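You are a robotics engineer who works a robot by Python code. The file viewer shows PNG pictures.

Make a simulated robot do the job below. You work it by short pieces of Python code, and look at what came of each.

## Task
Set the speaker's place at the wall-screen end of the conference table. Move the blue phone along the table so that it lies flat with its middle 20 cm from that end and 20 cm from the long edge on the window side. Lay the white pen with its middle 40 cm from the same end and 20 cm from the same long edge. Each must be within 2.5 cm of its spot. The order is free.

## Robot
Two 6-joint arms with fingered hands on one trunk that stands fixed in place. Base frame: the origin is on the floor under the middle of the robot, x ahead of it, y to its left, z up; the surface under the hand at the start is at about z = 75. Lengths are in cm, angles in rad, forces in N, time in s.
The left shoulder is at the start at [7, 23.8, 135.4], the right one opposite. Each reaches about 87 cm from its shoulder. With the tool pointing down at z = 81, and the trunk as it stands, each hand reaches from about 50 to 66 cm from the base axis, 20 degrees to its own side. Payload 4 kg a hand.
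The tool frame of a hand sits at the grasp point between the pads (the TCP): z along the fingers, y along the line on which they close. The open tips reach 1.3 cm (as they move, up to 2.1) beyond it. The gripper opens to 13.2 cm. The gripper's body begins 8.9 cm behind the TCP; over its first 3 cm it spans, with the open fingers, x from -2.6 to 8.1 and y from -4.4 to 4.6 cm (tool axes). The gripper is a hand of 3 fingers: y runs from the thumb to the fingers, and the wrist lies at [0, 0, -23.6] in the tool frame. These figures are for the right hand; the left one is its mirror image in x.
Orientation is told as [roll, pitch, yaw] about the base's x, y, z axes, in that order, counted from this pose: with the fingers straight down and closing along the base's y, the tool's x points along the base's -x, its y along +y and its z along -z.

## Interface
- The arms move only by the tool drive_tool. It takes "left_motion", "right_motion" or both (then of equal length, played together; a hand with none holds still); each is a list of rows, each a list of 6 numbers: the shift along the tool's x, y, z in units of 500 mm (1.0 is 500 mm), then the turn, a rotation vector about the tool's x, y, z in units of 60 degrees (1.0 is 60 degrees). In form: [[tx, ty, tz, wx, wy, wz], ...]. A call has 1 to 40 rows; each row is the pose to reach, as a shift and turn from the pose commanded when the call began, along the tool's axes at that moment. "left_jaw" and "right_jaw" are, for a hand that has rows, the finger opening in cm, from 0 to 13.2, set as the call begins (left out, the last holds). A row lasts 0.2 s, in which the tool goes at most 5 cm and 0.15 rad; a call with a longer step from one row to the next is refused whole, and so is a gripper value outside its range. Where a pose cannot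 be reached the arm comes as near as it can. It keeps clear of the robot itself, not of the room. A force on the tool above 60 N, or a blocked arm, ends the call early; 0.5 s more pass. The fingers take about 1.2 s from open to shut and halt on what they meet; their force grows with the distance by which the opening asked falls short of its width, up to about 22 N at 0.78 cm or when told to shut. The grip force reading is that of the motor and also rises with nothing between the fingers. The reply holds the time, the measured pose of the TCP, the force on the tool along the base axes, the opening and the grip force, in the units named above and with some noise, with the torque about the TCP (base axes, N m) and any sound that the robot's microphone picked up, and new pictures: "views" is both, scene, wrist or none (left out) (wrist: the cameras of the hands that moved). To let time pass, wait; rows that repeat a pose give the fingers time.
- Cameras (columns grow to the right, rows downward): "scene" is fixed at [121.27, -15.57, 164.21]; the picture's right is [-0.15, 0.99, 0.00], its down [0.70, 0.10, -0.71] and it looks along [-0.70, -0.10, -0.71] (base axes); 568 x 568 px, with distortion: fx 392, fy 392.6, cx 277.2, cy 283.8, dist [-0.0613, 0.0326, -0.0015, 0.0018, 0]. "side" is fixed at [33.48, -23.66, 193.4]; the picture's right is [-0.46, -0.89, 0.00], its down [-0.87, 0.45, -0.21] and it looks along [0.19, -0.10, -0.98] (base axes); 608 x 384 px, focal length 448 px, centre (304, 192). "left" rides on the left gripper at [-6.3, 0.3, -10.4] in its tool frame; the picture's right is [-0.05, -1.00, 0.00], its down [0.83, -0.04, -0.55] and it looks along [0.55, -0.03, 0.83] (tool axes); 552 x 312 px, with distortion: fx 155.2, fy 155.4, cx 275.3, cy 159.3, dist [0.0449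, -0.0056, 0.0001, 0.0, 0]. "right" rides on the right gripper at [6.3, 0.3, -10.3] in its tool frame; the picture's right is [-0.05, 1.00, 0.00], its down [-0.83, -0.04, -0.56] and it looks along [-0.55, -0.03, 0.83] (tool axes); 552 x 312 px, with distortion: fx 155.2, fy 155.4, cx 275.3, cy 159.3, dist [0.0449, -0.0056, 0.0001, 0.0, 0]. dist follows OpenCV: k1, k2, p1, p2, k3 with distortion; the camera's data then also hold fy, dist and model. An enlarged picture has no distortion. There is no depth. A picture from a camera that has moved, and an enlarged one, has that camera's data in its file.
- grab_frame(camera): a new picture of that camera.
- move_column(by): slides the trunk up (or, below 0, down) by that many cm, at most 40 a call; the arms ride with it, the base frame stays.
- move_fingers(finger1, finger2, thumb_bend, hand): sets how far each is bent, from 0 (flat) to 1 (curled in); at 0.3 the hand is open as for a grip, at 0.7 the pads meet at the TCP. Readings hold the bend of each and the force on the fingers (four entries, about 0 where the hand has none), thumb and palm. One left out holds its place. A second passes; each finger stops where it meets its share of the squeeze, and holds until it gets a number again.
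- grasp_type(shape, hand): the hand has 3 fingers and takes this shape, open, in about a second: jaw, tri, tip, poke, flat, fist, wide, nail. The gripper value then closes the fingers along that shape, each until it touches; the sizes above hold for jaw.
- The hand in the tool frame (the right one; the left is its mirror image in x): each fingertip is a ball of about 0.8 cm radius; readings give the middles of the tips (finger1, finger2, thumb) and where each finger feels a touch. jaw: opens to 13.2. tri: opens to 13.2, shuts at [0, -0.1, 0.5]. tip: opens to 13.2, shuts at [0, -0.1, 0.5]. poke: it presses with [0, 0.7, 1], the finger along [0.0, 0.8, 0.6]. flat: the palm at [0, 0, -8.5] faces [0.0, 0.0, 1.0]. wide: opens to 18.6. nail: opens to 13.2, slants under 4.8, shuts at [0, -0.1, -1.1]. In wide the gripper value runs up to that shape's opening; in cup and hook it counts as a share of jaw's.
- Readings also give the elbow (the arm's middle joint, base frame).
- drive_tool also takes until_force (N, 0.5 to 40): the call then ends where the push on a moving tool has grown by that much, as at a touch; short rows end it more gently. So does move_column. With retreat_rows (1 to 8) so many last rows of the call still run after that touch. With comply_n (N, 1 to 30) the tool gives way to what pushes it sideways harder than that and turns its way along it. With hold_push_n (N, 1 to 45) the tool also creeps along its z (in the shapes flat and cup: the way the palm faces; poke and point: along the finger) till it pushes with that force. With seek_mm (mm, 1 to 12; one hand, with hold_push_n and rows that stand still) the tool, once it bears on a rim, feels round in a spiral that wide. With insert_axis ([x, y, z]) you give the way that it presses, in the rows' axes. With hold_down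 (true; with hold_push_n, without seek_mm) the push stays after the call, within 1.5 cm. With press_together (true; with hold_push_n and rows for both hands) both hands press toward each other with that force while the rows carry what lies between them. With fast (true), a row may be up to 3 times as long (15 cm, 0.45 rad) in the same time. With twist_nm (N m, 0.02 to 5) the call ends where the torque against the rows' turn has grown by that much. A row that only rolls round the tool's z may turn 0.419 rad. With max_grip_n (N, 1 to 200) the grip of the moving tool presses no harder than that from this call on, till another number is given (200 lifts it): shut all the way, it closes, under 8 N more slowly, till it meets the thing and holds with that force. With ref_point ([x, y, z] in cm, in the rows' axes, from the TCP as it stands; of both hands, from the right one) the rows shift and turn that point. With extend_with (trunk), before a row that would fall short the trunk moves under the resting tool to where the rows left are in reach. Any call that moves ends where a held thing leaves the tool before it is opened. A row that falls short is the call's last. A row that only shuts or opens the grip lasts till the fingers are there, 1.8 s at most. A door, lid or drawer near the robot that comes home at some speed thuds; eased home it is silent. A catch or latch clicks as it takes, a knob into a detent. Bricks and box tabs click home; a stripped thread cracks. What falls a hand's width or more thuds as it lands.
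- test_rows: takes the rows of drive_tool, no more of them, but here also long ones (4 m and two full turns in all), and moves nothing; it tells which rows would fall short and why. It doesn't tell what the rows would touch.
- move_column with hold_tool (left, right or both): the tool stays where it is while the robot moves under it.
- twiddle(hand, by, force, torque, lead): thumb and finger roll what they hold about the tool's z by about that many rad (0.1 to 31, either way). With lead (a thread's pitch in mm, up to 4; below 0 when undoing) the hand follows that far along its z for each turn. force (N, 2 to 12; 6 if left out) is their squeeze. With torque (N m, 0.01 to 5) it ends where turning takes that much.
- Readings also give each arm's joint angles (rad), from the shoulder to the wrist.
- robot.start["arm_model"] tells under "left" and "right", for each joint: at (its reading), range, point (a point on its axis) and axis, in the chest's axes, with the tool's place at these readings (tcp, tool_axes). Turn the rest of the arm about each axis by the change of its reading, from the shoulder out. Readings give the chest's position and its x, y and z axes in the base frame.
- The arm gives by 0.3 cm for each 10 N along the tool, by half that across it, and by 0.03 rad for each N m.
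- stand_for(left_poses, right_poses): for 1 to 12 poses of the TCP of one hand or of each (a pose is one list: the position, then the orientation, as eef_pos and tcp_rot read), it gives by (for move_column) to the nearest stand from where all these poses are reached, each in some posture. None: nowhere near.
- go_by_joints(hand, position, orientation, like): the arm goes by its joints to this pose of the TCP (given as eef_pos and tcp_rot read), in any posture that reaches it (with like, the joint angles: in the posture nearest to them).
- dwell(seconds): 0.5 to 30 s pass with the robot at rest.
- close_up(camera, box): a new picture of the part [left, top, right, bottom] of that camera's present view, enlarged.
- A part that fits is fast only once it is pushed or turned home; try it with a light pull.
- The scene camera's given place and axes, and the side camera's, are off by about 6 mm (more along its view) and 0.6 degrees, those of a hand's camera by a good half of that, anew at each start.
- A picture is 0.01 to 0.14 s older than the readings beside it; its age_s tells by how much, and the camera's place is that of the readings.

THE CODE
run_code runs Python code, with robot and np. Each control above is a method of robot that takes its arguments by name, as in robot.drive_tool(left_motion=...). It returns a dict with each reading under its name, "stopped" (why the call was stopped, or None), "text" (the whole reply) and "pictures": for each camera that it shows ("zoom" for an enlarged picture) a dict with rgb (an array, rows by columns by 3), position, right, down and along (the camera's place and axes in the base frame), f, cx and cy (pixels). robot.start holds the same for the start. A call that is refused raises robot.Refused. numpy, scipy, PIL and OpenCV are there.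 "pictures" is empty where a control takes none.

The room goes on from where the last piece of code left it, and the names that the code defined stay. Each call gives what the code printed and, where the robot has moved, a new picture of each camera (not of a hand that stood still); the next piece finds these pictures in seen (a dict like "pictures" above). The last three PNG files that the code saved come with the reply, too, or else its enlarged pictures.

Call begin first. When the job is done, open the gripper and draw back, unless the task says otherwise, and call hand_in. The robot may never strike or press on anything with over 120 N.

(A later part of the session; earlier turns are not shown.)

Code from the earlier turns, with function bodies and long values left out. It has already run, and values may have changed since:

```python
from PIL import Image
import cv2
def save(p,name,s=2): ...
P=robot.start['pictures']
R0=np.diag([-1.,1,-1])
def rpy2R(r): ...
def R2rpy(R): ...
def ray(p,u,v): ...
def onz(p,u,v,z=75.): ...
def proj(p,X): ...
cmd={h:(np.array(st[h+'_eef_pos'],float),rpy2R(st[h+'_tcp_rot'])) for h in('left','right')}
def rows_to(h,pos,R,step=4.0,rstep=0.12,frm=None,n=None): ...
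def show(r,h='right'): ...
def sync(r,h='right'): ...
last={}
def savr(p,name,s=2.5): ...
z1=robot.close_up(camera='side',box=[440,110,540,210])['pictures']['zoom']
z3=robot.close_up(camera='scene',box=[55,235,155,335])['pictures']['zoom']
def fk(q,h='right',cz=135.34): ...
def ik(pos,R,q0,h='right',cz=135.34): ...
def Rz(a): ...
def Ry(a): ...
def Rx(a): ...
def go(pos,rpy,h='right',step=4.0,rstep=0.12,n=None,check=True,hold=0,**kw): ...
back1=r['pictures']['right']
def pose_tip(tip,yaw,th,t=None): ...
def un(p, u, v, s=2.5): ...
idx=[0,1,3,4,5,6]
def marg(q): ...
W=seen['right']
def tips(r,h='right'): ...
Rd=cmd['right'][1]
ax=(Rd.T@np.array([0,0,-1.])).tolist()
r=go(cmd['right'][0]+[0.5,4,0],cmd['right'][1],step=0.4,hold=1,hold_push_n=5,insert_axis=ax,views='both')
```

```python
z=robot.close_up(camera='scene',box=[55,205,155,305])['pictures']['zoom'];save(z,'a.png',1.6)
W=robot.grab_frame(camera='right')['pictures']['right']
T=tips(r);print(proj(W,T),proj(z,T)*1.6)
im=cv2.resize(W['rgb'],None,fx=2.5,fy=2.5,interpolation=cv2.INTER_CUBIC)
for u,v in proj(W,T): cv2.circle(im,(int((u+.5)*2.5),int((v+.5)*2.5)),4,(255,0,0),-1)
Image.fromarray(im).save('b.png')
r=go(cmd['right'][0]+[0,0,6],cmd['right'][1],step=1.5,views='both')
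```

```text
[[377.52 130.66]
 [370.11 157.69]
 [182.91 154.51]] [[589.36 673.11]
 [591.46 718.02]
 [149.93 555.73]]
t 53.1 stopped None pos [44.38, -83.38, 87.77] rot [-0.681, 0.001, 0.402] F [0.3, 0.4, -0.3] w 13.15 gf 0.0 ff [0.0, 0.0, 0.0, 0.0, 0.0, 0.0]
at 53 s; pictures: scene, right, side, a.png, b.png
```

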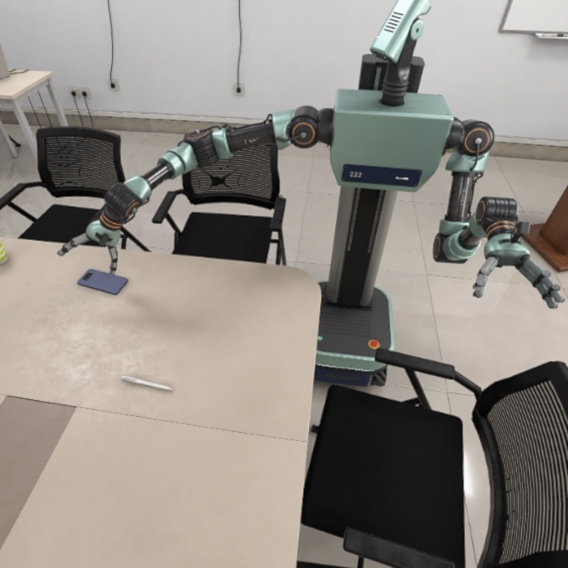

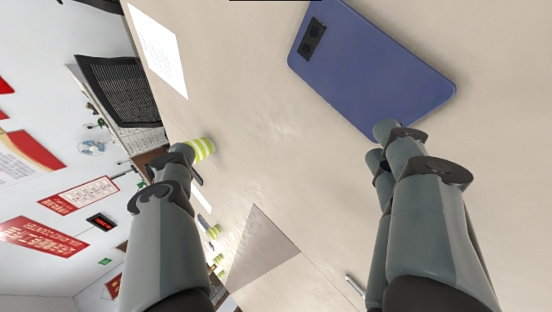

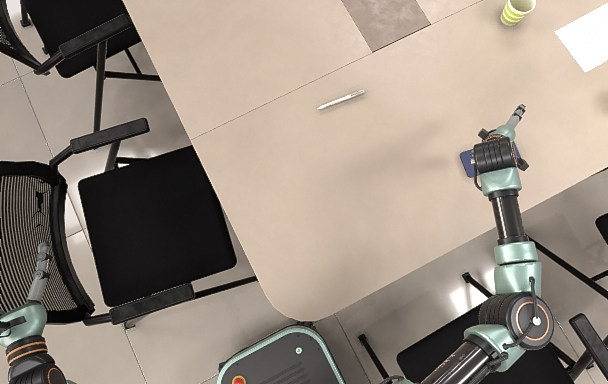

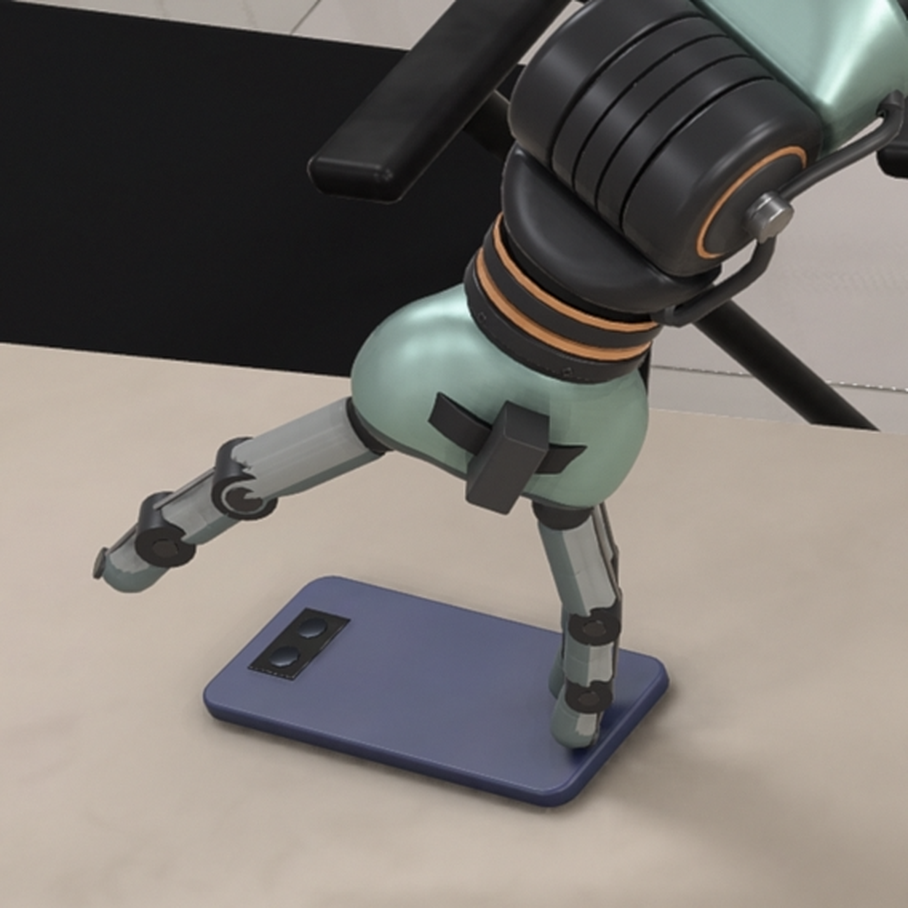

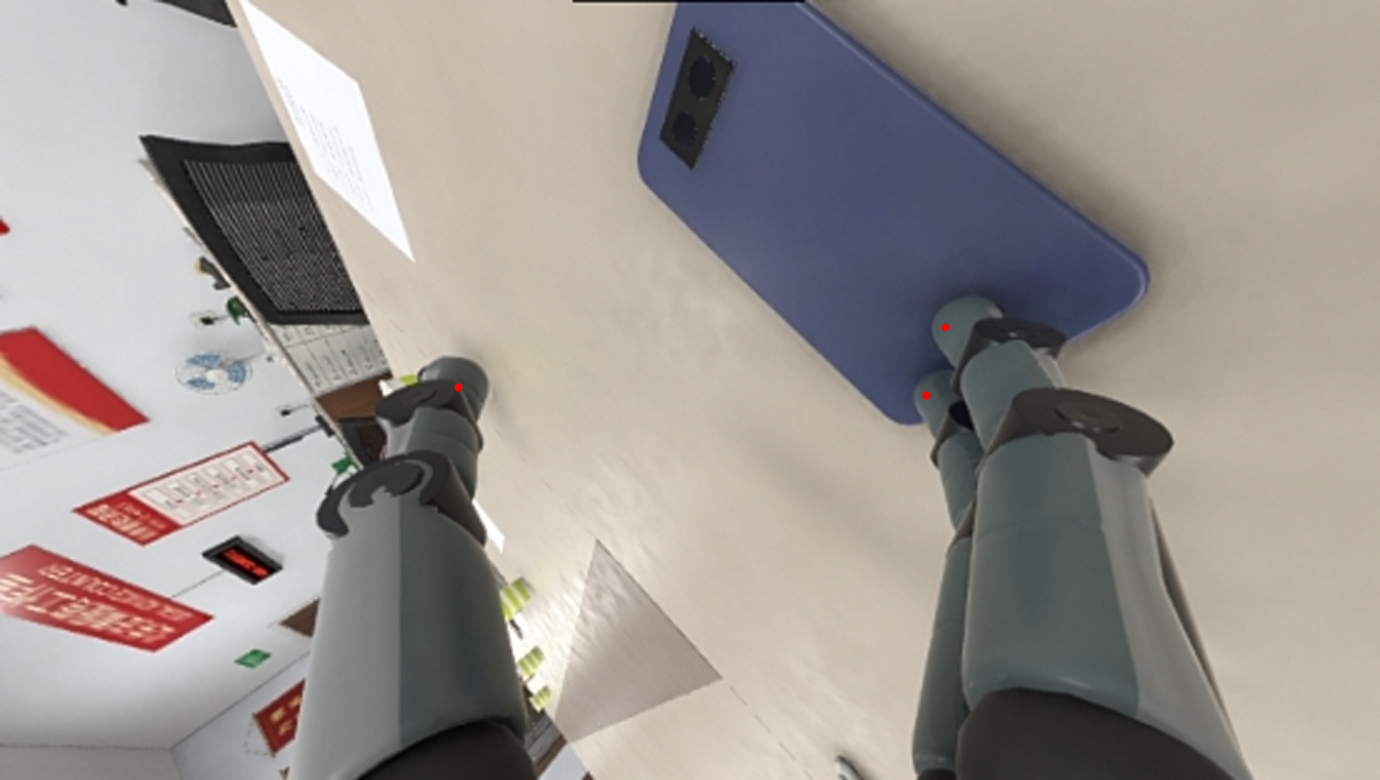

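```python
def blue_mask(rgb):
    a=rgb.astype(int); return ((a[...,2]-a[...,0]>14)&(a[...,2]-a[...,1]>12)).astype(np.uint8)
def phone_rect(p,z=75.9,near=None):
    m=blue_mask(p['rgb']); m=cv2.morphologyEx(m,cv2.MORPH_OPEN,np.ones((3,3),np.uint8))
    cs,_=cv2.findContours(m,cv2.RETR_EXTERNAL,cv2.CHAIN_APPROX_NONE)
    cs=[c for c in cs if cv2.contourArea(c)>100]
    if near is not None:
        cs=[c for c in cs if np.linalg.norm(onz(p,*c[:,0].mean(0),z)[:2]-near)<8]
    c=max(cs,key=cv2.contourArea)[:,0]
    X=np.array([onz(p,u,v,z)[:2] for u,v in c],np.float32)
    (cx,cy),(w,h),a=cv2.minAreaRect(X)
    if w>h: w,h,a=h,w,a+90
    a=(a+90)%180-90
    return np.array([cx,cy,w,h,a])
print('back1',phone_rect(back1,near=[41,-85]),'start',phone_rect(P['right'],near=[41,-85]),'side',phone_rect(z1),'scene',phone_rect(z3),'now',phone_rect(seen['right'],near=[41,-85]))
def Rph(a,th): return Rz(a)@Rx(-th)@Rz(np.pi/2)@R0
for cz in (115,110,105):
  for th in (0.12,0.18,0.25):
      out=[];q=[0.8,1.0,0,0.6,-2.5,1.5,-0.5]
      for pos in ([41.4,-79.8,76.3],[42.5,-72,76.3],[44,-62,76.3]):
        q,e=ik(np.array(pos),Rph(-0.175,th),q,cz=cz);w=fk(q,cz=cz)[2][5]
        out.append(f"e{e:.1f} {q[idx]}")
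      print(cz,th,*out)
```

```text
back1 [ 41.03 -85.47   7.35  16.17  -9.96] start [ 40.27 -84.3    7.34  16.    -9.97] side [ 41.47 -84.96   7.33  15.75  -9.88] scene [ 41.53 -84.72   7.62  16.03  -9.95] now [ 40.26 -84.11   7.4   15.71 -10.06]
115 0.12 e1.4 [ 0.99  0.95  0.19 -2.76  1.31 -0.75] e3.0 [ 1.09  0.87  0.1  -2.86  1.35 -0.69] e0.0 [ 0.24  0.98  1.32 -2.32  1.66 -0.05]
115 0.18 e0.6 [ 0.99  0.94  0.19 -2.82  1.28 -0.73] e0.0 [ 0.41  0.99  0.96 -2.44  1.55 -0.33] e0.0 [ 0.23  0.96  1.36 -2.39  1.68 -0.02]
115 0.25 e0.0 [ 0.84  0.93  0.37 -2.78  1.32 -0.64] e0.0 [ 0.36  0.99  1.03 -2.49  1.55 -0.27] e0.0 [ 0.22  0.93  1.4  -2.48  1.7   0.  ]
110 0.12 e0.6 [ 1.11  0.98  0.19 -2.85  1.4  -0.77] e0.0 [ 0.47  1.06  0.98 -2.35  1.66 -0.35] e0.0 [ 0.27  1.06  1.39 -2.24  1.75 -0.01]
110 0.18 e0.0 [ 0.96  0.98  0.37 -2.78  1.45 -0.7 ] e0.0 [ 0.42  1.06  1.04 -2.38  1.65 -0.3 ] e0.0 [ 0.26  1.04  1.43 -2.31  1.76  0.01]
110 0.25 e0.0 [ 0.76  1.    0.6  -2.69  1.49 -0.59] e0.0 [ 0.38  1.06  1.11 -2.43  1.64 -0.25] e0.0 [ 0.26  1.01  1.47 -2.4   1.79  0.03]
105 0.12 e0.2 [ 1.13  1.    0.31 -2.86  1.55 -0.76] e0.0 [ 0.53  1.11  1.03 -2.34  1.77 -0.34] e0.0 [ 0.33  1.12  1.43 -2.19  1.84  0.01]
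105 0.18 e0.0 [ 0.94  1.02  0.52 -2.75  1.6  -0.68] e0.0 [ 0.48  1.11  1.09 -2.36  1.75 -0.3 ] e0.0 [ 0.32  1.1   1.47 -2.26  1.86  0.03]
105 0.25 e0.0 [ 0.79  1.04  0.69 -2.69  1.61 -0.59] e0.0 [ 0.43  1.12  1.16 -2.39  1.74 -0.25] e0.0 [ 0.32  1.07  1.51 -2.34  1.88  0.04]
at 53 s; pictures: none, as the robot has not moved
```

```python
Rg=Rph(-0.175,0.26)
r=go([43.5,-78,89],Rz(0.3)@Rx(-0.45)@Rz(0.6)@R0,right_jaw=10.5)
r=go([41.1,-80.8,87],Rg)
r=robot.move_column(by=-5);show(r);print(r['chest position'],r['right_joint angles'],r['left_elbow'],r['left_eef_pos']);cmd['right']=(cmd['right'][0]+[0,0,-5],cmd['right'][1]);sync(r,'left')
print(tips(r))
W=robot.grab_frame(camera='right')['pictures']['right'];save(W,'a.png',2.5)
print(phone_rect(W,near=[41,-85]))
```

```text
t 55.3 stopped None pos [43.63, -78.11, 88.58] rot [-0.378, 0.247, 0.848] F [0.4, -0.3, -0.3] w 10.26 gf 0.3 ff [0.0, 0.0, 0.1, 0.0, 0.1, 0.0]
t 56.7 stopped None pos [41.22, -80.83, 86.63] rot [-0.002, 0.253, 1.394] F [-0.2, 0.1, 0.2] w 10.26 gf 0.1 ff [0.0, 0.0, 0.0, 0.0, 0.1, 0.1]
t 57.9 stopped None pos [41.29, -80.91, 81.71] rot [-0.002, 0.258, 1.392] F [-0.2, -0.4, 1.1] w 10.26 gf 0.1 ff [0.0, 0.0, 0.1, 0.0, 0.0, 0.0]
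[0.28, -0.13, 110.48] [0.815, 1.045, 0.0, 0.653, -2.705, 1.59, -0.613] [20.38, 24.47, 81.15] [62.02, 24.14, 103.19]
[[ 35.1  -81.14  81.54]
 [ 35.5  -78.91  80.94]
 [ 47.31 -82.12  81.35]]
[ 40.19 -84.64   7.53  15.99 -10.28]
at 58 s; pictures: scene, right, left, side, a.png
```

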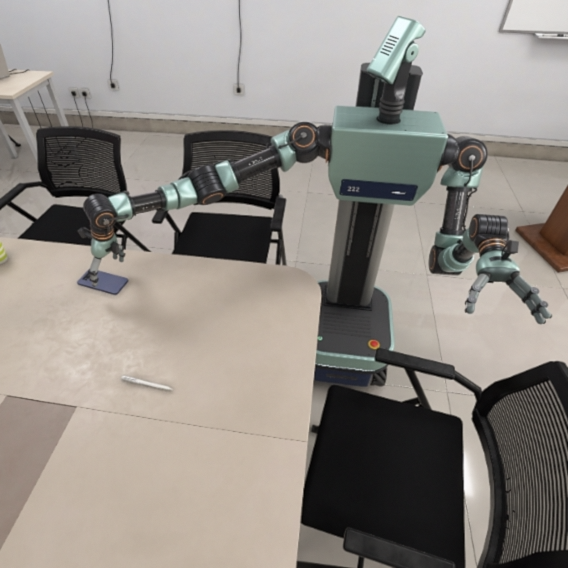

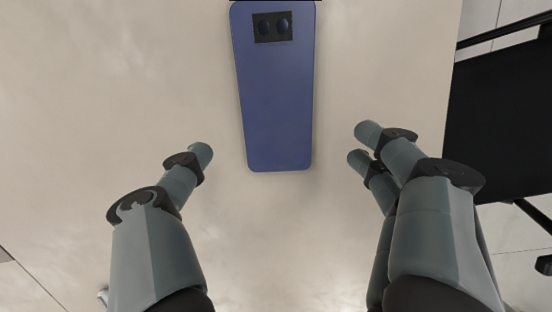

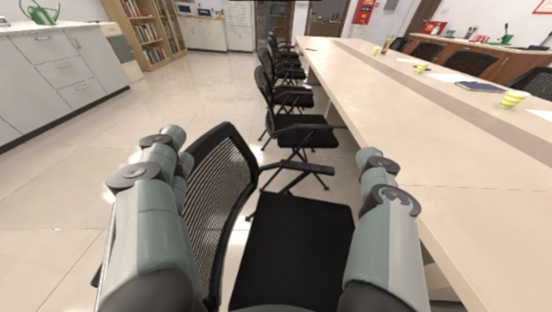

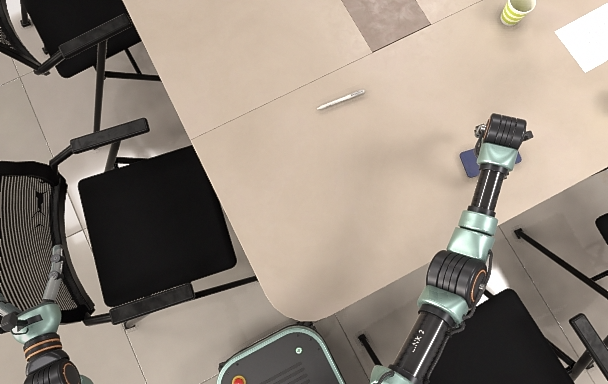

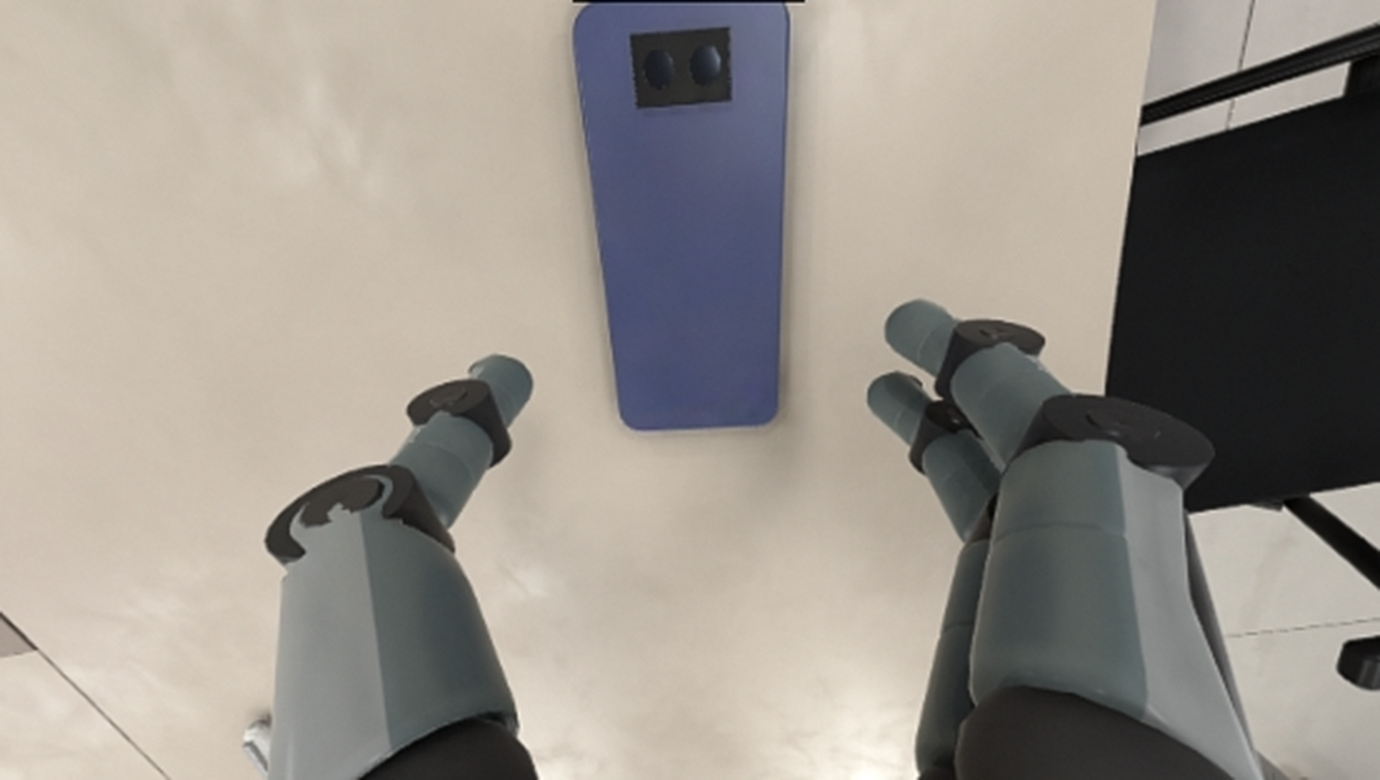

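```python
Rg=Rz(-0.175)@Ry(0.03)@Rx(-0.26)@Rz(np.pi/2)@R0
r=go([40.8,-80.8,78.3],Rg,step=1.5,hold=2,right_jaw=9.5);print(tips(r),r['right_joint angles'])
r=go(cmd['right'][0]+[0,0,-2.2],Rg,step=0.15,until_force=2.5,views='both');print(tips(r),r['right_joint angles'])
```

```text
t 59.1 stopped None pos [40.95, -80.82, 77.89] rot [0.032, 0.261, 1.399] F [-0.3, -0.1, -0.2] w 9.22 gf 0.0 ff [0.0, 0.0, 0.0, 0.1, 0.0, 0.0]
[[ 35.39 -81.15  77.75]
 [ 35.81 -78.94  77.13]
 [ 46.2  -81.83  77.27]] [0.831, 1.0, 0.0, 0.543, -2.765, 1.508, -0.632]
t 61.9 stopped stopped in row 11 (right hand): the force on the tool changed by as much as was asked; the commanded pose now lies on the row's line, as far along as the tool got pos [40.93, -80.82, 76.63] rot [0.032, 0.259, 1.399] F [0.4, 0.0, 0.1] w 9.42 gf 0.1 ff [0.1, 0.1, 0.1, 0.0, 0.0, 0.1]
[[ 35.19 -81.15  76.6 ]
 [ 35.61 -78.76  76.04]
 [ 46.39 -81.88  76.08]] [0.86, 0.983, 0.0, 0.478, -2.793, 1.463, -0.648]
at 62 s; pictures: scene, right, side
```

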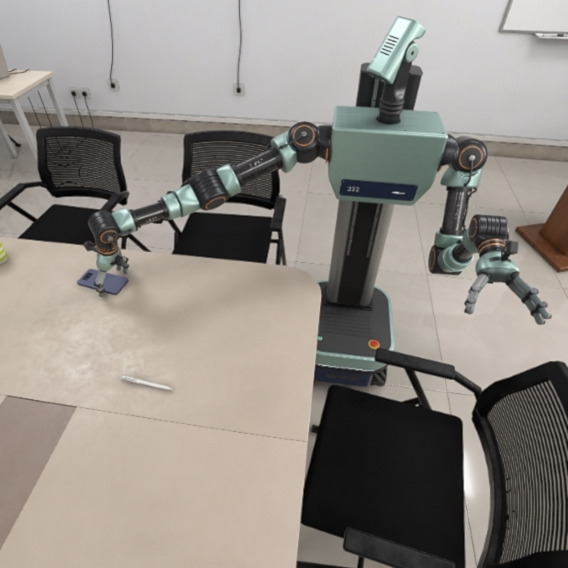

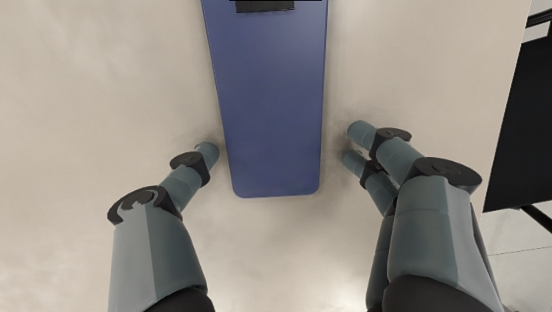

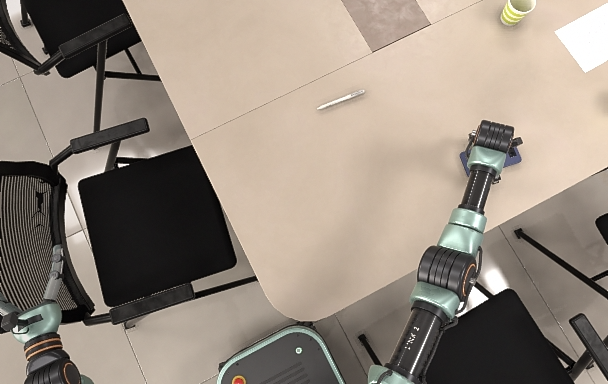

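```python
r=robot.drive_tool(right_motion=[[0]*6]*10,right_jaw=0,max_grip_n=7,views='both');show(r);print(tips(r),r['right_fingertips'],r['right_bend']);print(r['text'].split('\n')[10:])
z=robot.close_up(camera='scene',box=[65,240,145,320])['pictures']['zoom'];save(z,'a.png',1.6)
```

```text
t 66.1 stopped None pos [40.92, -80.85, 76.75] rot [0.034, 0.263, 1.399] F [0.2, 1.5, 2.8] w 6.58 gf 7.0 ff [5.2, 3.7, 0.0, 0.0, 5.8, 0.0]
[[ 37.43 -81.55  76.65]
 [ 37.31 -79.19  76.1 ]
 [ 45.58 -81.82  76.21]] [[1.22, 3.3, 0.54], [-1.15, 3.83, 0.49], [0.01, -4.77, 0.4]] [0.55, 0.52, 0.47]
['left_finger forces: [0.0, 0.1, 0.0, 0.1, 0.0, 0.0]', 'left_fingertips: [[-1.19, 7.38, 0.53], [1.18, 7.42, 0.45], [0.01, -7.55, 0.42]]', 'left_joint angles: [0.335, 0.031, 0.0, 2.292, 0.017, -1.225, 1.595]', 'left_elbow: [20.41, 24.64, 80.95]', 'right_eef_pos: [40.92, -80.85, 76.75]', 'right_tcp_rot: [0.034, 0.263, 1.399]', 'right_wrist_force: [0.2, 1.5, 2.8]', 'right_mean force: [-0.09, 0.27, 2.29]', 'right_wrist_torque: [0.02, 0.11, -0.01]', 'right_gripper_width: 6.58', 'right_gripper_force: 7.0', 'right_shape: jaw', 'right_bend: [0.55, 0.52, 0.47]', 'right_finger forces: [5.2, 3.7, 0.0, 0.0, 5.8, 0.0]', 'right_fingertips: [[1.22, 3.3, 0.54], [-1.15, 3.83, 0.49], [0.01, -4.77, 0.4]]', 'right_touch: [[0.94, 3.18, 1.31], [-1.18, 3.37, 0.66], [-0.06, -4.25, 0.7]]', 'right_joint angles: [0.855, 0.984, 0.0, 0.487, -2.791, 1.466, -0.644]', 'right_elbow: [22.34, -50.12, 101.33]', "right joints allow a turn about the tool's z of: [3.665, -2.269]", 'trunk travel left (down, up): [-55.1, 38.9]', 'chest position: [0.21, -0.09, 110.55]', 'chest axes: [[1.0, 0.0, -0.0021], [0.0, 1.0, 0.0008], [0.0021, -0.0008, 1.0]]']
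at 66 s; pictures: scene, right, side, a.png
```

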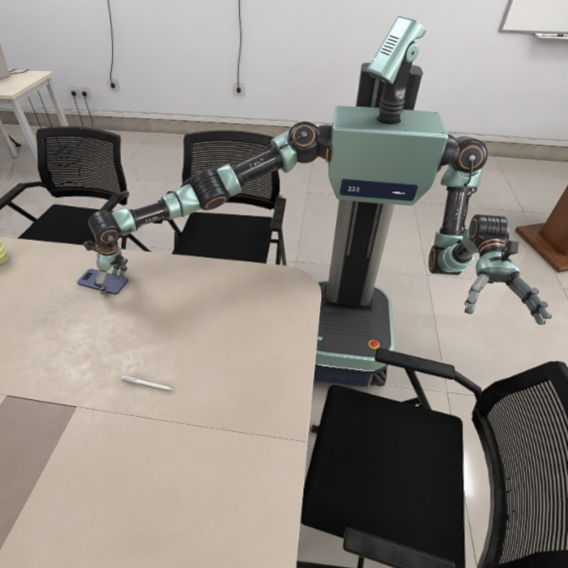

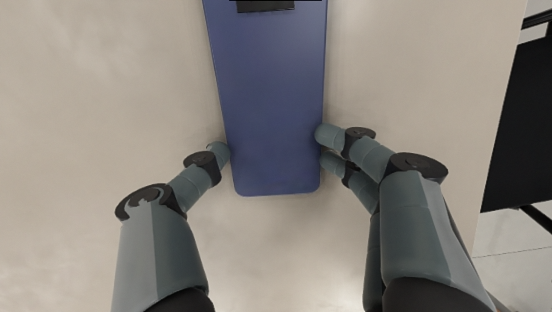

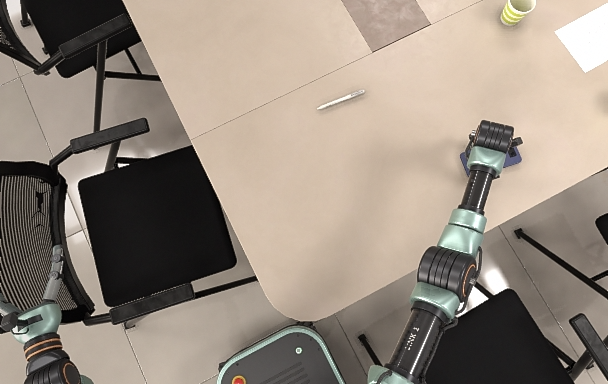

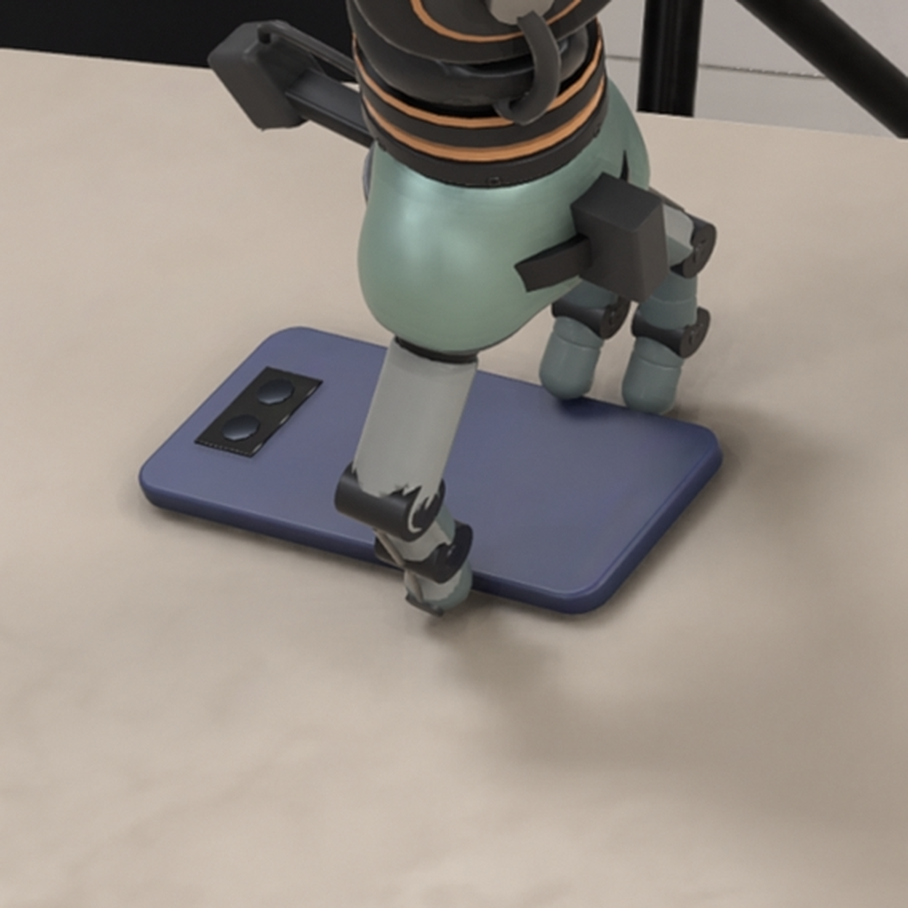

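```python
sync(r);Rg2=cmd['right'][1]
r=go(cmd['right'][0]+[0.8,5,0],Rg2,step=0.5,hold=3,views='both');print(tips(r),r['right_joint angles'],r.get('right_mean force'))
```

```text
t 69.0 stopped None pos [41.67, -75.96, 76.81] rot [0.033, 0.266, 1.4] F [-1.4, -1.4, 3.0] w 6.57 gf 7.3 ff [5.7, 4.0, 0.0, 0.1, 5.8, 0.0]
[[ 38.18 -76.67  76.72]
 [ 38.05 -74.31  76.16]
 [ 46.31 -76.85  76.32]] [0.522, 1.031, 0.0, 0.911, -2.553, 1.62, -0.405] [-0.23, -1.06, 3.79]
at 69 s; pictures: scene, right, side
```

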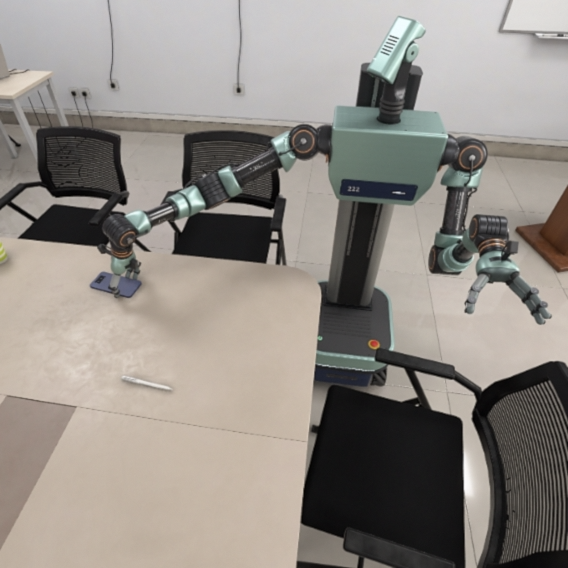

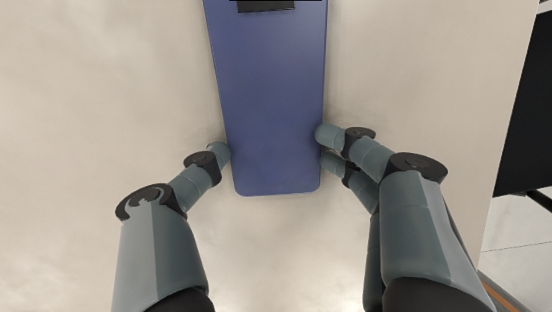

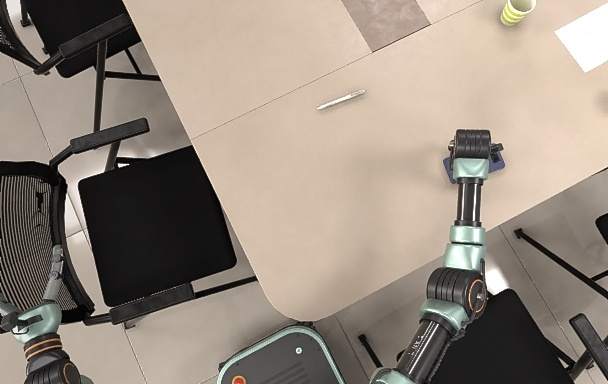

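```python
for k in range(3):
    r=go(cmd['right'][0]+[0.8,5,0],Rg2,step=0.7,hold=2);print(r['right_joint angles'],r.get('right_mean force'))
    if r['stopped'] or r['right_mean force'][2]>9 or r['right_gripper_width']<5.5: break
for cz in (115,120,125,130):
  for th in (0.0,0.26):
      out=[];q=r['right_joint angles']
      for pos in ([44.1,-61,76.6],[44.3,-45,76.6],[44.3,-31,76.6]):
        q,e=ik(np.array(pos),Rph(-0.175 if th else 0,th),q,cz=cz)
        out.append(f"e{e:.1f} {q[idx]}")
      print(cz,th,*out)
```

```text
t 71.3 stopped None pos [42.55, -71.06, 76.87] rot [0.033, 0.266, 1.401] F [-1.3, -1.1, 4.7] w 6.56 gf 6.8 ff [6.5, 4.3, 0.0, 0.0, 5.8, 0.0]
[0.379, 1.045, 0.0, 1.152, -2.463, 1.695, -0.225] [-0.28, -1.38, 5.3]
t 73.3 stopped None pos [43.38, -65.81, 76.84] rot [0.032, 0.266, 1.401] F [0.1, -1.4, 3.4] w 6.56 gf 6.6 ff [5.3, 3.9, 0.0, 0.0, 6.0, 0.1]
[0.305, 1.026, 0.0, 1.342, -2.435, 1.77, -0.075] [0.29, -1.15, 3.36]
t 75.4 stopped None pos [44.18, -60.86, 76.76] rot [0.032, 0.266, 1.4] F [0.0, -1.6, 3.8] w 6.56 gf 7.2 ff [5.0, 3.8, 0.0, 0.1, 5.9, 0.0]
[0.281, 0.97, 0.0, 1.491, -2.459, 1.854, 0.037] [-0.56, -1.16, 3.12]
115 0.0 e0.0 [ 0.25  1.    1.27 -2.18  1.66 -0.25] e0.0 [ 0.16  0.8   1.74 -2.31  1.85  0.13] e2.4 [ 0.14  0.4   1.96 -2.66  2.01  0.18]
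115 0.26 e0.0 [ 0.22  0.92  1.44 -2.5   1.72  0.03] e0.5 [ 0.19  0.6   1.8  -2.77  2.01  0.21] e6.7 [ 0.1   0.37  1.99 -2.86  2.01  0.27]
120 0.0 e0.0 [ 0.25  0.91  1.17 -2.27  1.58 -0.31] e0.0 [ 0.12  0.72  1.66 -2.41  1.76  0.06] e0.0 [ 0.14  0.28  1.85 -2.83  1.99  0.09]
120 0.26 e0.0 [ 0.21  0.84  1.34 -2.59  1.63 -0.01] e0.1 [ 0.16  0.53  1.71 -2.86  1.9   0.17] e6.2 [ 0.11  0.34  1.9  -2.86  2.01  0.25]
125 0.0 e0.0 [ 0.29  0.82  1.04 -2.36  1.48 -0.39] e0.0 [ 0.11  0.64  1.55 -2.51  1.66 -0.01] e0.3 [ 0.1   0.26  1.75 -2.86  1.84  0.05]
125 0.26 e0.0 [ 0.23  0.75  1.21 -2.67  1.52 -0.05] e1.1 [ 0.12  0.51  1.61 -2.86  1.76  0.16] e7.0 [ 0.07  0.33  1.8  -2.86  1.87  0.23]
130 0.0 e0.0 [ 0.35  0.74  0.84 -2.44  1.36 -0.48] e0.0 [ 0.12  0.56  1.41 -2.59  1.55 -0.09] e0.9 [ 0.08  0.25  1.61 -2.86  1.69  0.01]
130 0.26 e0.0 [ 0.27  0.67  1.04 -2.76  1.38 -0.1 ] e2.2 [ 0.1   0.48  1.48 -2.86  1.61  0.13] e7.7 [ 0.05  0.31  1.66 -2.86  1.72  0.2 ]
at 75 s; pictures: scene, right, side
```

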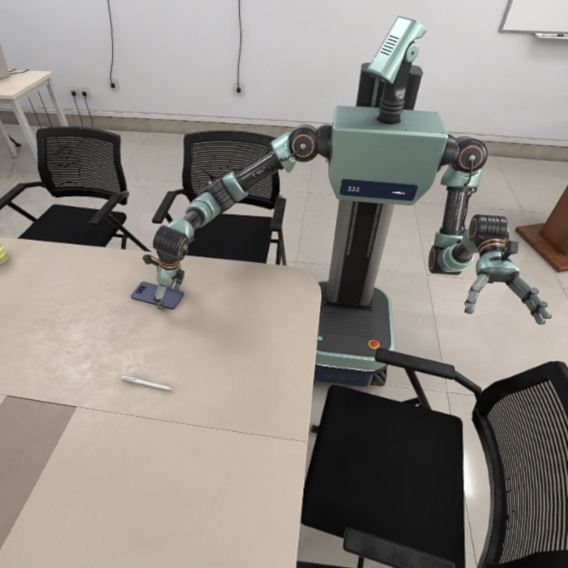

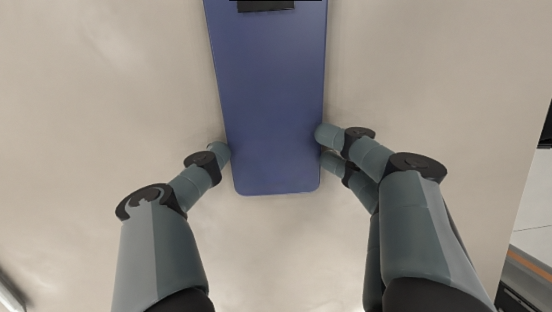

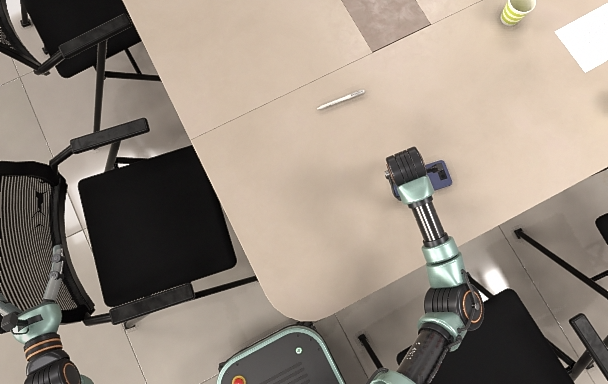

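```python
r=robot.drive_tool(right_motion=[[0]*6]*6,right_jaw=9.8);show(r)
r=go(cmd['right'][0]+[0,0,4],Rg2,step=1.0)
r=robot.move_column(by=12);show(r);sync(r);sync(r,'left')
Rv=Rph(-0.175,0)
r=go([44.1,-65,84],Rv,hold=2,views='both');print(r['right_joint angles'],r['chest position'])
print(phone_rect(r['pictures']['right'],z=76,near=[44,-65]))
```

```text
t 77.8 stopped None pos [44.17, -60.86, 76.55] rot [0.031, 0.262, 1.4] F [0.1, -1.3, -1.0] w 9.85 gf 0.1 ff [0.0, 0.0, 0.0, 0.0, 0.1, 0.0]
t 79.0 stopped None pos [44.32, -60.89, 80.55] rot [0.031, 0.262, 1.4] F [-0.7, 0.4, 0.7] w 9.85 gf 0.1 ff [0.0, 0.0, 0.1, 0.0, 0.0, 0.1]
t 81.0 stopped None pos [44.32, -60.87, 92.56] rot [0.031, 0.262, 1.401] F [-0.5, 0.5, 0.9] w 9.85 gf 0.1 ff [0.1, 0.0, 0.0, 0.1, 0.0, 0.0]
t 82.9 stopped None pos [44.04, -65.12, 84.23] rot [0.002, 0.001, 1.394] F [0.7, 0.1, -0.1] w 9.85 gf 0.1 ff [0.0, 0.0, 0.1, 0.1, 0.0, 0.0]
[0.339, 1.009, 0.0, 1.114, -2.215, 1.646, -0.208] [0.25, -0.2, 122.55]
[ 43.32 -64.82   7.48  15.77  -9.83]
at 83 s; pictures: scene, right, left, side
```

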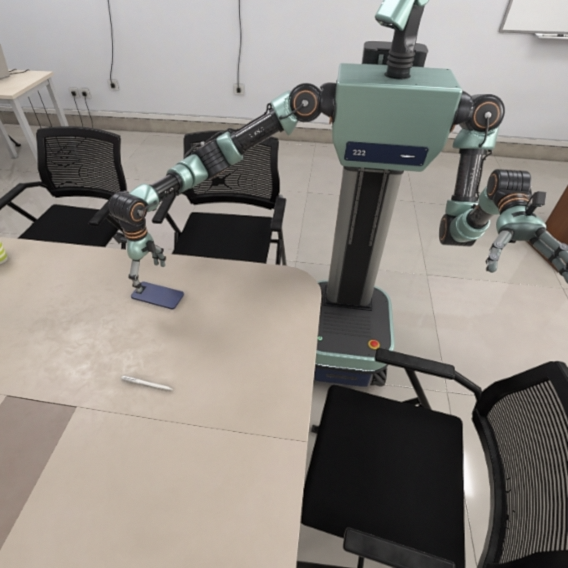

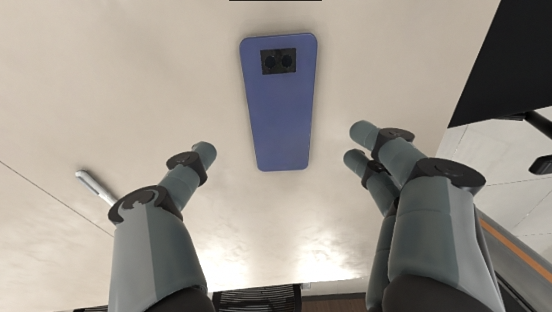

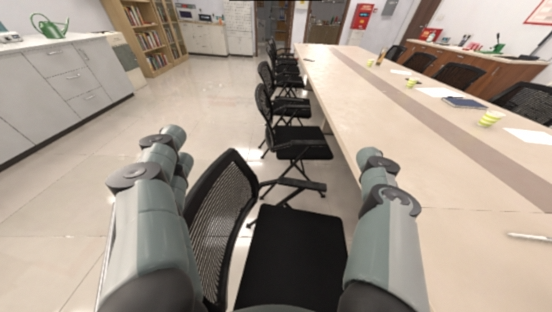

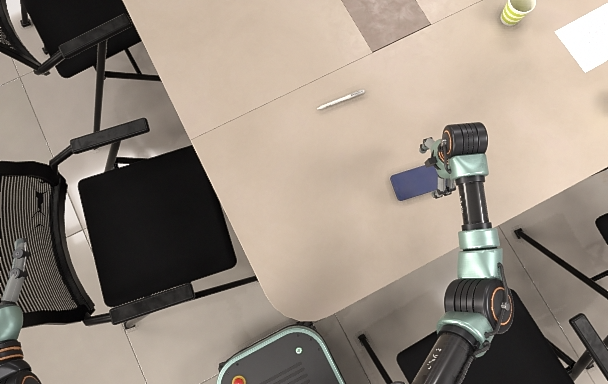

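```python
over1=r['pictures']['right']
r=go([43.9,-65,77.6],Rv,step=2,hold=2);print(tips(r))
r=go(cmd['right'][0]+[0,0,-2.0],Rv,step=0.15,until_force=2.5);print(tips(r))
r=robot.drive_tool(right_motion=[[0]*6]*10,right_jaw=0,max_grip_n=7,views='both');show(r);print(tips(r),r['right_fingertips'],r['right_mean force'])
```

```text
t 84.2 stopped None pos [43.68, -64.93, 77.54] rot [0.004, 0.001, 1.394] F [0.3, -0.5, -0.1] w 9.85 gf 0.2 ff [0.0, 0.0, 0.0, 0.1, 0.0, 0.0]
[[ 37.91 -65.1   77.03]
 [ 38.23 -62.8   77.1 ]
 [ 49.49 -65.97  77.21]]
t 86.1 stopped stopped in row 7 (right hand): the force on the tool changed by as much as was asked; the commanded pose now lies on the row's line, as far along as the tool got pos [43.91, -65.15, 77.25] rot [0.002, 0.001, 1.394] F [-0.3, 0.1, 0.4] w 9.84 gf 0.1 ff [0.0, 0.1, 0.1, 0.0, 0.0, 0.0]
[[ 38.14 -65.32  76.73]
 [ 38.46 -63.02  76.8 ]
 [ 49.62 -66.21  76.81]]
t 92.0 stopped None pos [43.88, -65.09, 77.07] rot [0.002, 0.001, 1.394] F [0.3, -0.4, 0.0] w 0.0 gf 7.2 ff [0.1, 0.0, 0.0, 0.0, 0.0, 0.0]
[[ 43.5  -66.23  76.66]
 [ 43.98 -63.96  76.65]
 [ 44.56 -65.18  76.77]] [[1.19, 0.17, 0.41], [-1.13, 0.1, 0.42], [-0.03, -0.69, 0.3]] [0.06, 0.01, 0.35]
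at 92 s; pictures: scene, right, side
```

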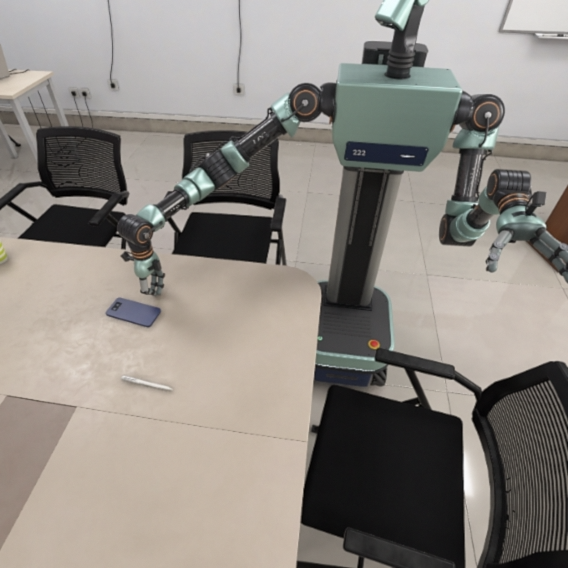

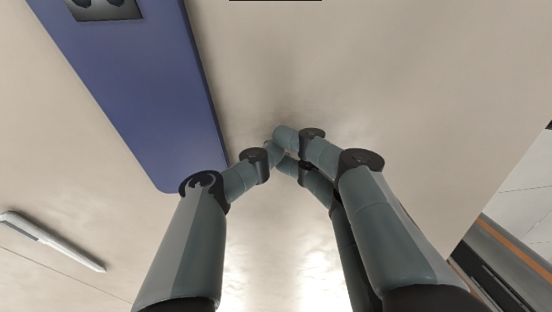

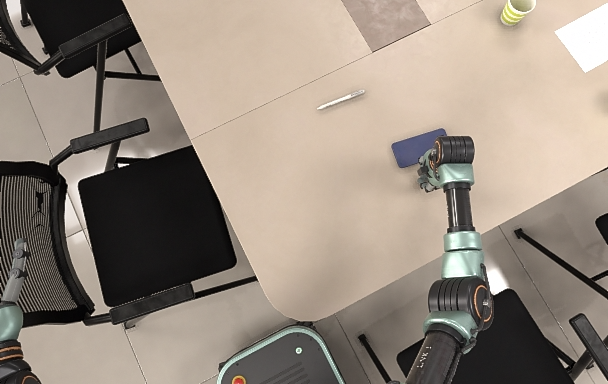

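```python
print(r['text'])
sync(r)
r=go(cmd['right'][0]+[0,0,7],Rv,step=1.5)
r=go([51.5,-67,84],Rv,right_jaw=9.8,hold=3,views='both');print(r['right_joint angles'])
over2=r['pictures']['right']
print(phone_rect(over2,z=76,near=[51,-69]),phone_rect(r['pictures']['scene'],z=76,near=[51,-69]))
z=robot.close_up(camera='scene',box=[93,270,173,350])['pictures']['zoom'];save(z,'a.png',1.2)
```

```text
t: 92.0
left_eef_pos: [62.0, 24.06, 115.11]
left_tcp_rot: [-0.014, -1.4, 0.012]
left_wrist_force: [0.4, 0.4, 0.5]
left_mean force: [0.06, -0.06, 0.05]
left_wrist_torque: [-0.01, -0.03, 0.0]
left_gripper_width: 13.21
left_gripper_force: 0.1
left_shape: jaw
left_bend: [0.3, 0.3, 0.3]
left_finger forces: [0.0, 0.1, 0.0, 0.0, 0.1, 0.0]
left_fingertips: [[-1.19, 7.38, 0.53], [1.18, 7.42, 0.45], [0.01, -7.55, 0.42]]
left_joint angles: [0.335, 0.031, 0.0, 2.292, 0.017, -1.225, 1.595]
left_elbow: [20.44, 24.83, 93.33]
right_eef_pos: [43.88, -65.09, 77.07]
right_tcp_rot: [0.002, 0.001, 1.394]
right_wrist_force: [0.3, -0.4, 0.0]
right_mean force: [0.06, 0.01, 0.35]
right_wrist_torque: [-0.03, 0.0, -0.01]
right_gripper_width: 0.0
right_gripper_force: 7.2
right_shape: jaw
right_bend: [0.72, 0.72, 0.71]
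right_finger forces: [0.1, 0.0, 0.0, 0.0, 0.0, 0.0]
right_fingertips: [[1.19, 0.17, 0.41], [-1.13, 0.1, 0.42], [-0.03, -0.69, 0.3]]
right_joint angles: [0.353, 0.895, 0.0, 0.955, -2.318, 1.513, -0.293]
right_elbow: [16.87, -48.66, 104.76]
right joints allow a turn about the tool's z of: [3.316, -2.618]
trunk travel left (down, up): [-67.2, 26.8]
chest position: [0.25, -0.2, 122.55]
chest axes: [[1.0, 0.0, -0.0022], [0.0, 1.0, 0.0012], [0.0022, -0.0012, 1.0]]
t 93.5 stopped None pos [43.99, -65.13, 84.0] rot [-0.007, -0.002, 1.394] F [-0.8, 0.2, 0.0] w 0.0 gf 7.1 ff [0.0, 0.0, 0.0, 0.1, 0.1, 0.0]
t 95.8 stopped None pos [51.63, -66.86, 84.24] rot [-0.007, 0.0, 1.394] F [-1.1, -0.7, 0.2] w 9.81 gf 0.1 ff [0.1, 0.0, 0.0, 0.1, 0.0, 0.1]
[0.96, 0.768, 0.0, 0.431, -2.728, 1.531, -0.506]
[ 51.33 -69.32   7.4   15.24  -9.62] [ 52.35 -69.48   6.93  15.15  -9.47]
at 96 s; pictures: scene, right, side, a.png
```

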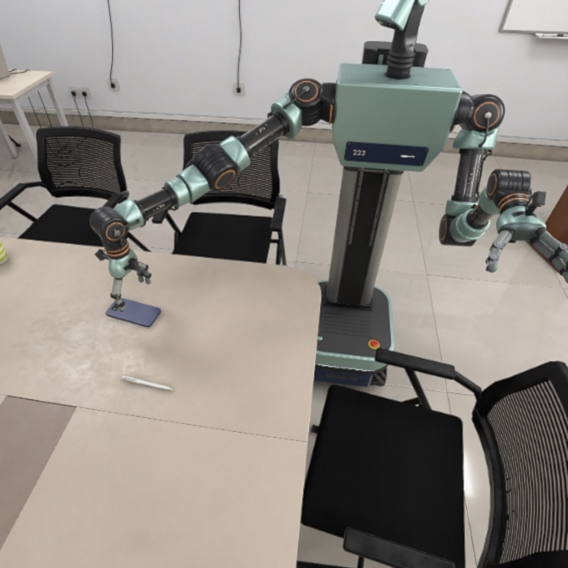

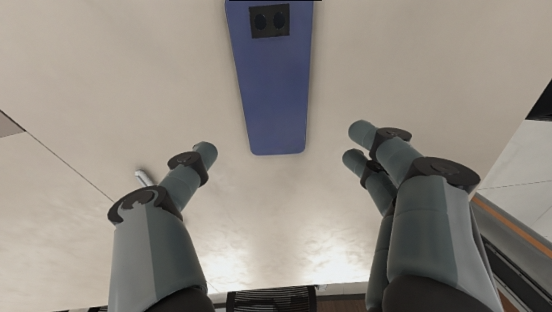

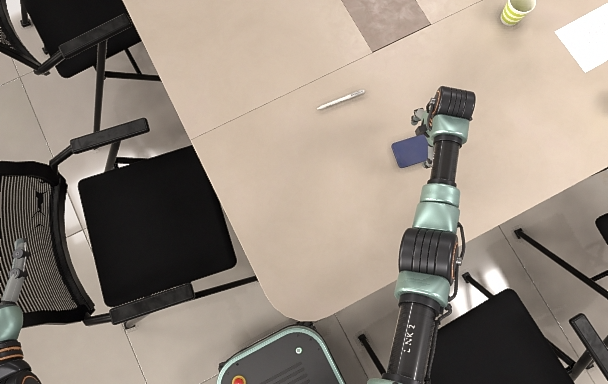

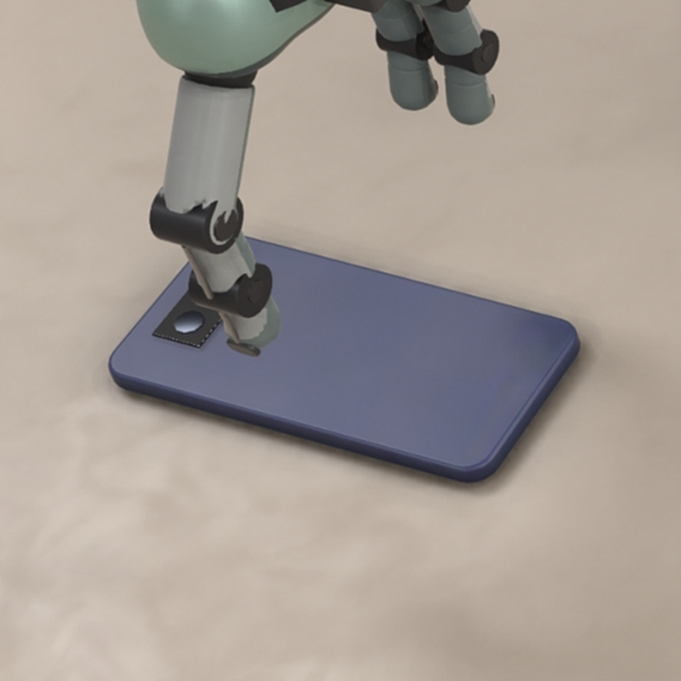

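```python
r=go([52.2,-66.8,92],Rv)
r=robot.move_column(by=-10);show(r);sync(r);sync(r,'left')
def touch_down(maxd=1.6,thr=1.0,d=0.12):
    for k in range(int(maxd/d)):
        rows=rows_to('right',cmd['right'][0]+[0,0,-d],cmd['right'][1],n=1)*4
        r=robot.drive_tool(right_motion=rows);cmd['right']=(cmd['right'][0]+[0,0,-d],cmd['right'][1])
        F=r['right_mean force'];print(' z',r['right_eef_pos'][2],tips(r)[:,2],F)
        if F[2]>thr or r['stopped']: break
    last['r']=r
    return r
r=go([52.3,-66.8,77.2],Rv,step=1.5,hold=3);print(tips(r),r['right_joint angles'])
r=touch_down()
W=robot.grab_frame(camera='right')['pictures']['right'];save(W,'a.png',2)
```

```text
t 97.1 stopped None pos [52.09, -66.68, 92.01] rot [-0.007, -0.002, 1.394] F [0.8, -1.1, 0.1] w 9.81 gf 0.1 ff [0.1, 0.1, 0.1, 0.1, 0.0, 0.0]
t 98.8 stopped None pos [52.1, -66.77, 82.08] rot [-0.007, -0.002, 1.394] F [0.1, -0.8, -0.7] w 9.81 gf 0.0 ff [0.1, 0.0, 0.0, 0.0, 0.0, 0.1]
t 100.4 stopped None pos [52.23, -66.7, 77.17] rot [0.005, -0.001, 1.394] F [-0.4, 0.5, -0.5] w 9.81 gf 0.1 ff [0.0, 0.0, 0.0, 0.0, 0.1, 0.1]
[[ 46.4  -66.88  76.58]
 [ 46.89 -64.47  76.58]
 [ 57.9  -67.71  76.77]] [1.011, 0.768, 0.0, 0.457, -2.765, 1.604, -0.497]
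 z 77.2 [76.61 76.61 76.8 ] [-0.29, 0.25, -0.07]
 z 76.96 [76.37 76.37 76.56] [-0.28, 0.03, 0.08]
 z 76.8 [76.21 76.21 76.4 ] [-0.06, 0.17, 0.11]
 z 76.75 [76.16 76.16 76.35] [-0.25, 0.07, 0.06]
 z 76.57 [75.98 75.99 76.17] [-0.07, -0.02, 0.33]
 z 76.46 [75.86 75.86 76.07] [0.25, -0.12, -0.4]
 z 76.45 [76.   75.88 76.03] [-0.2, -0.32, 0.65]
 z 76.42 [75.98 75.87 75.99] [-0.09, 0.17, 3.21]
at 108 s; pictures: scene, right, left, side, a.png
```

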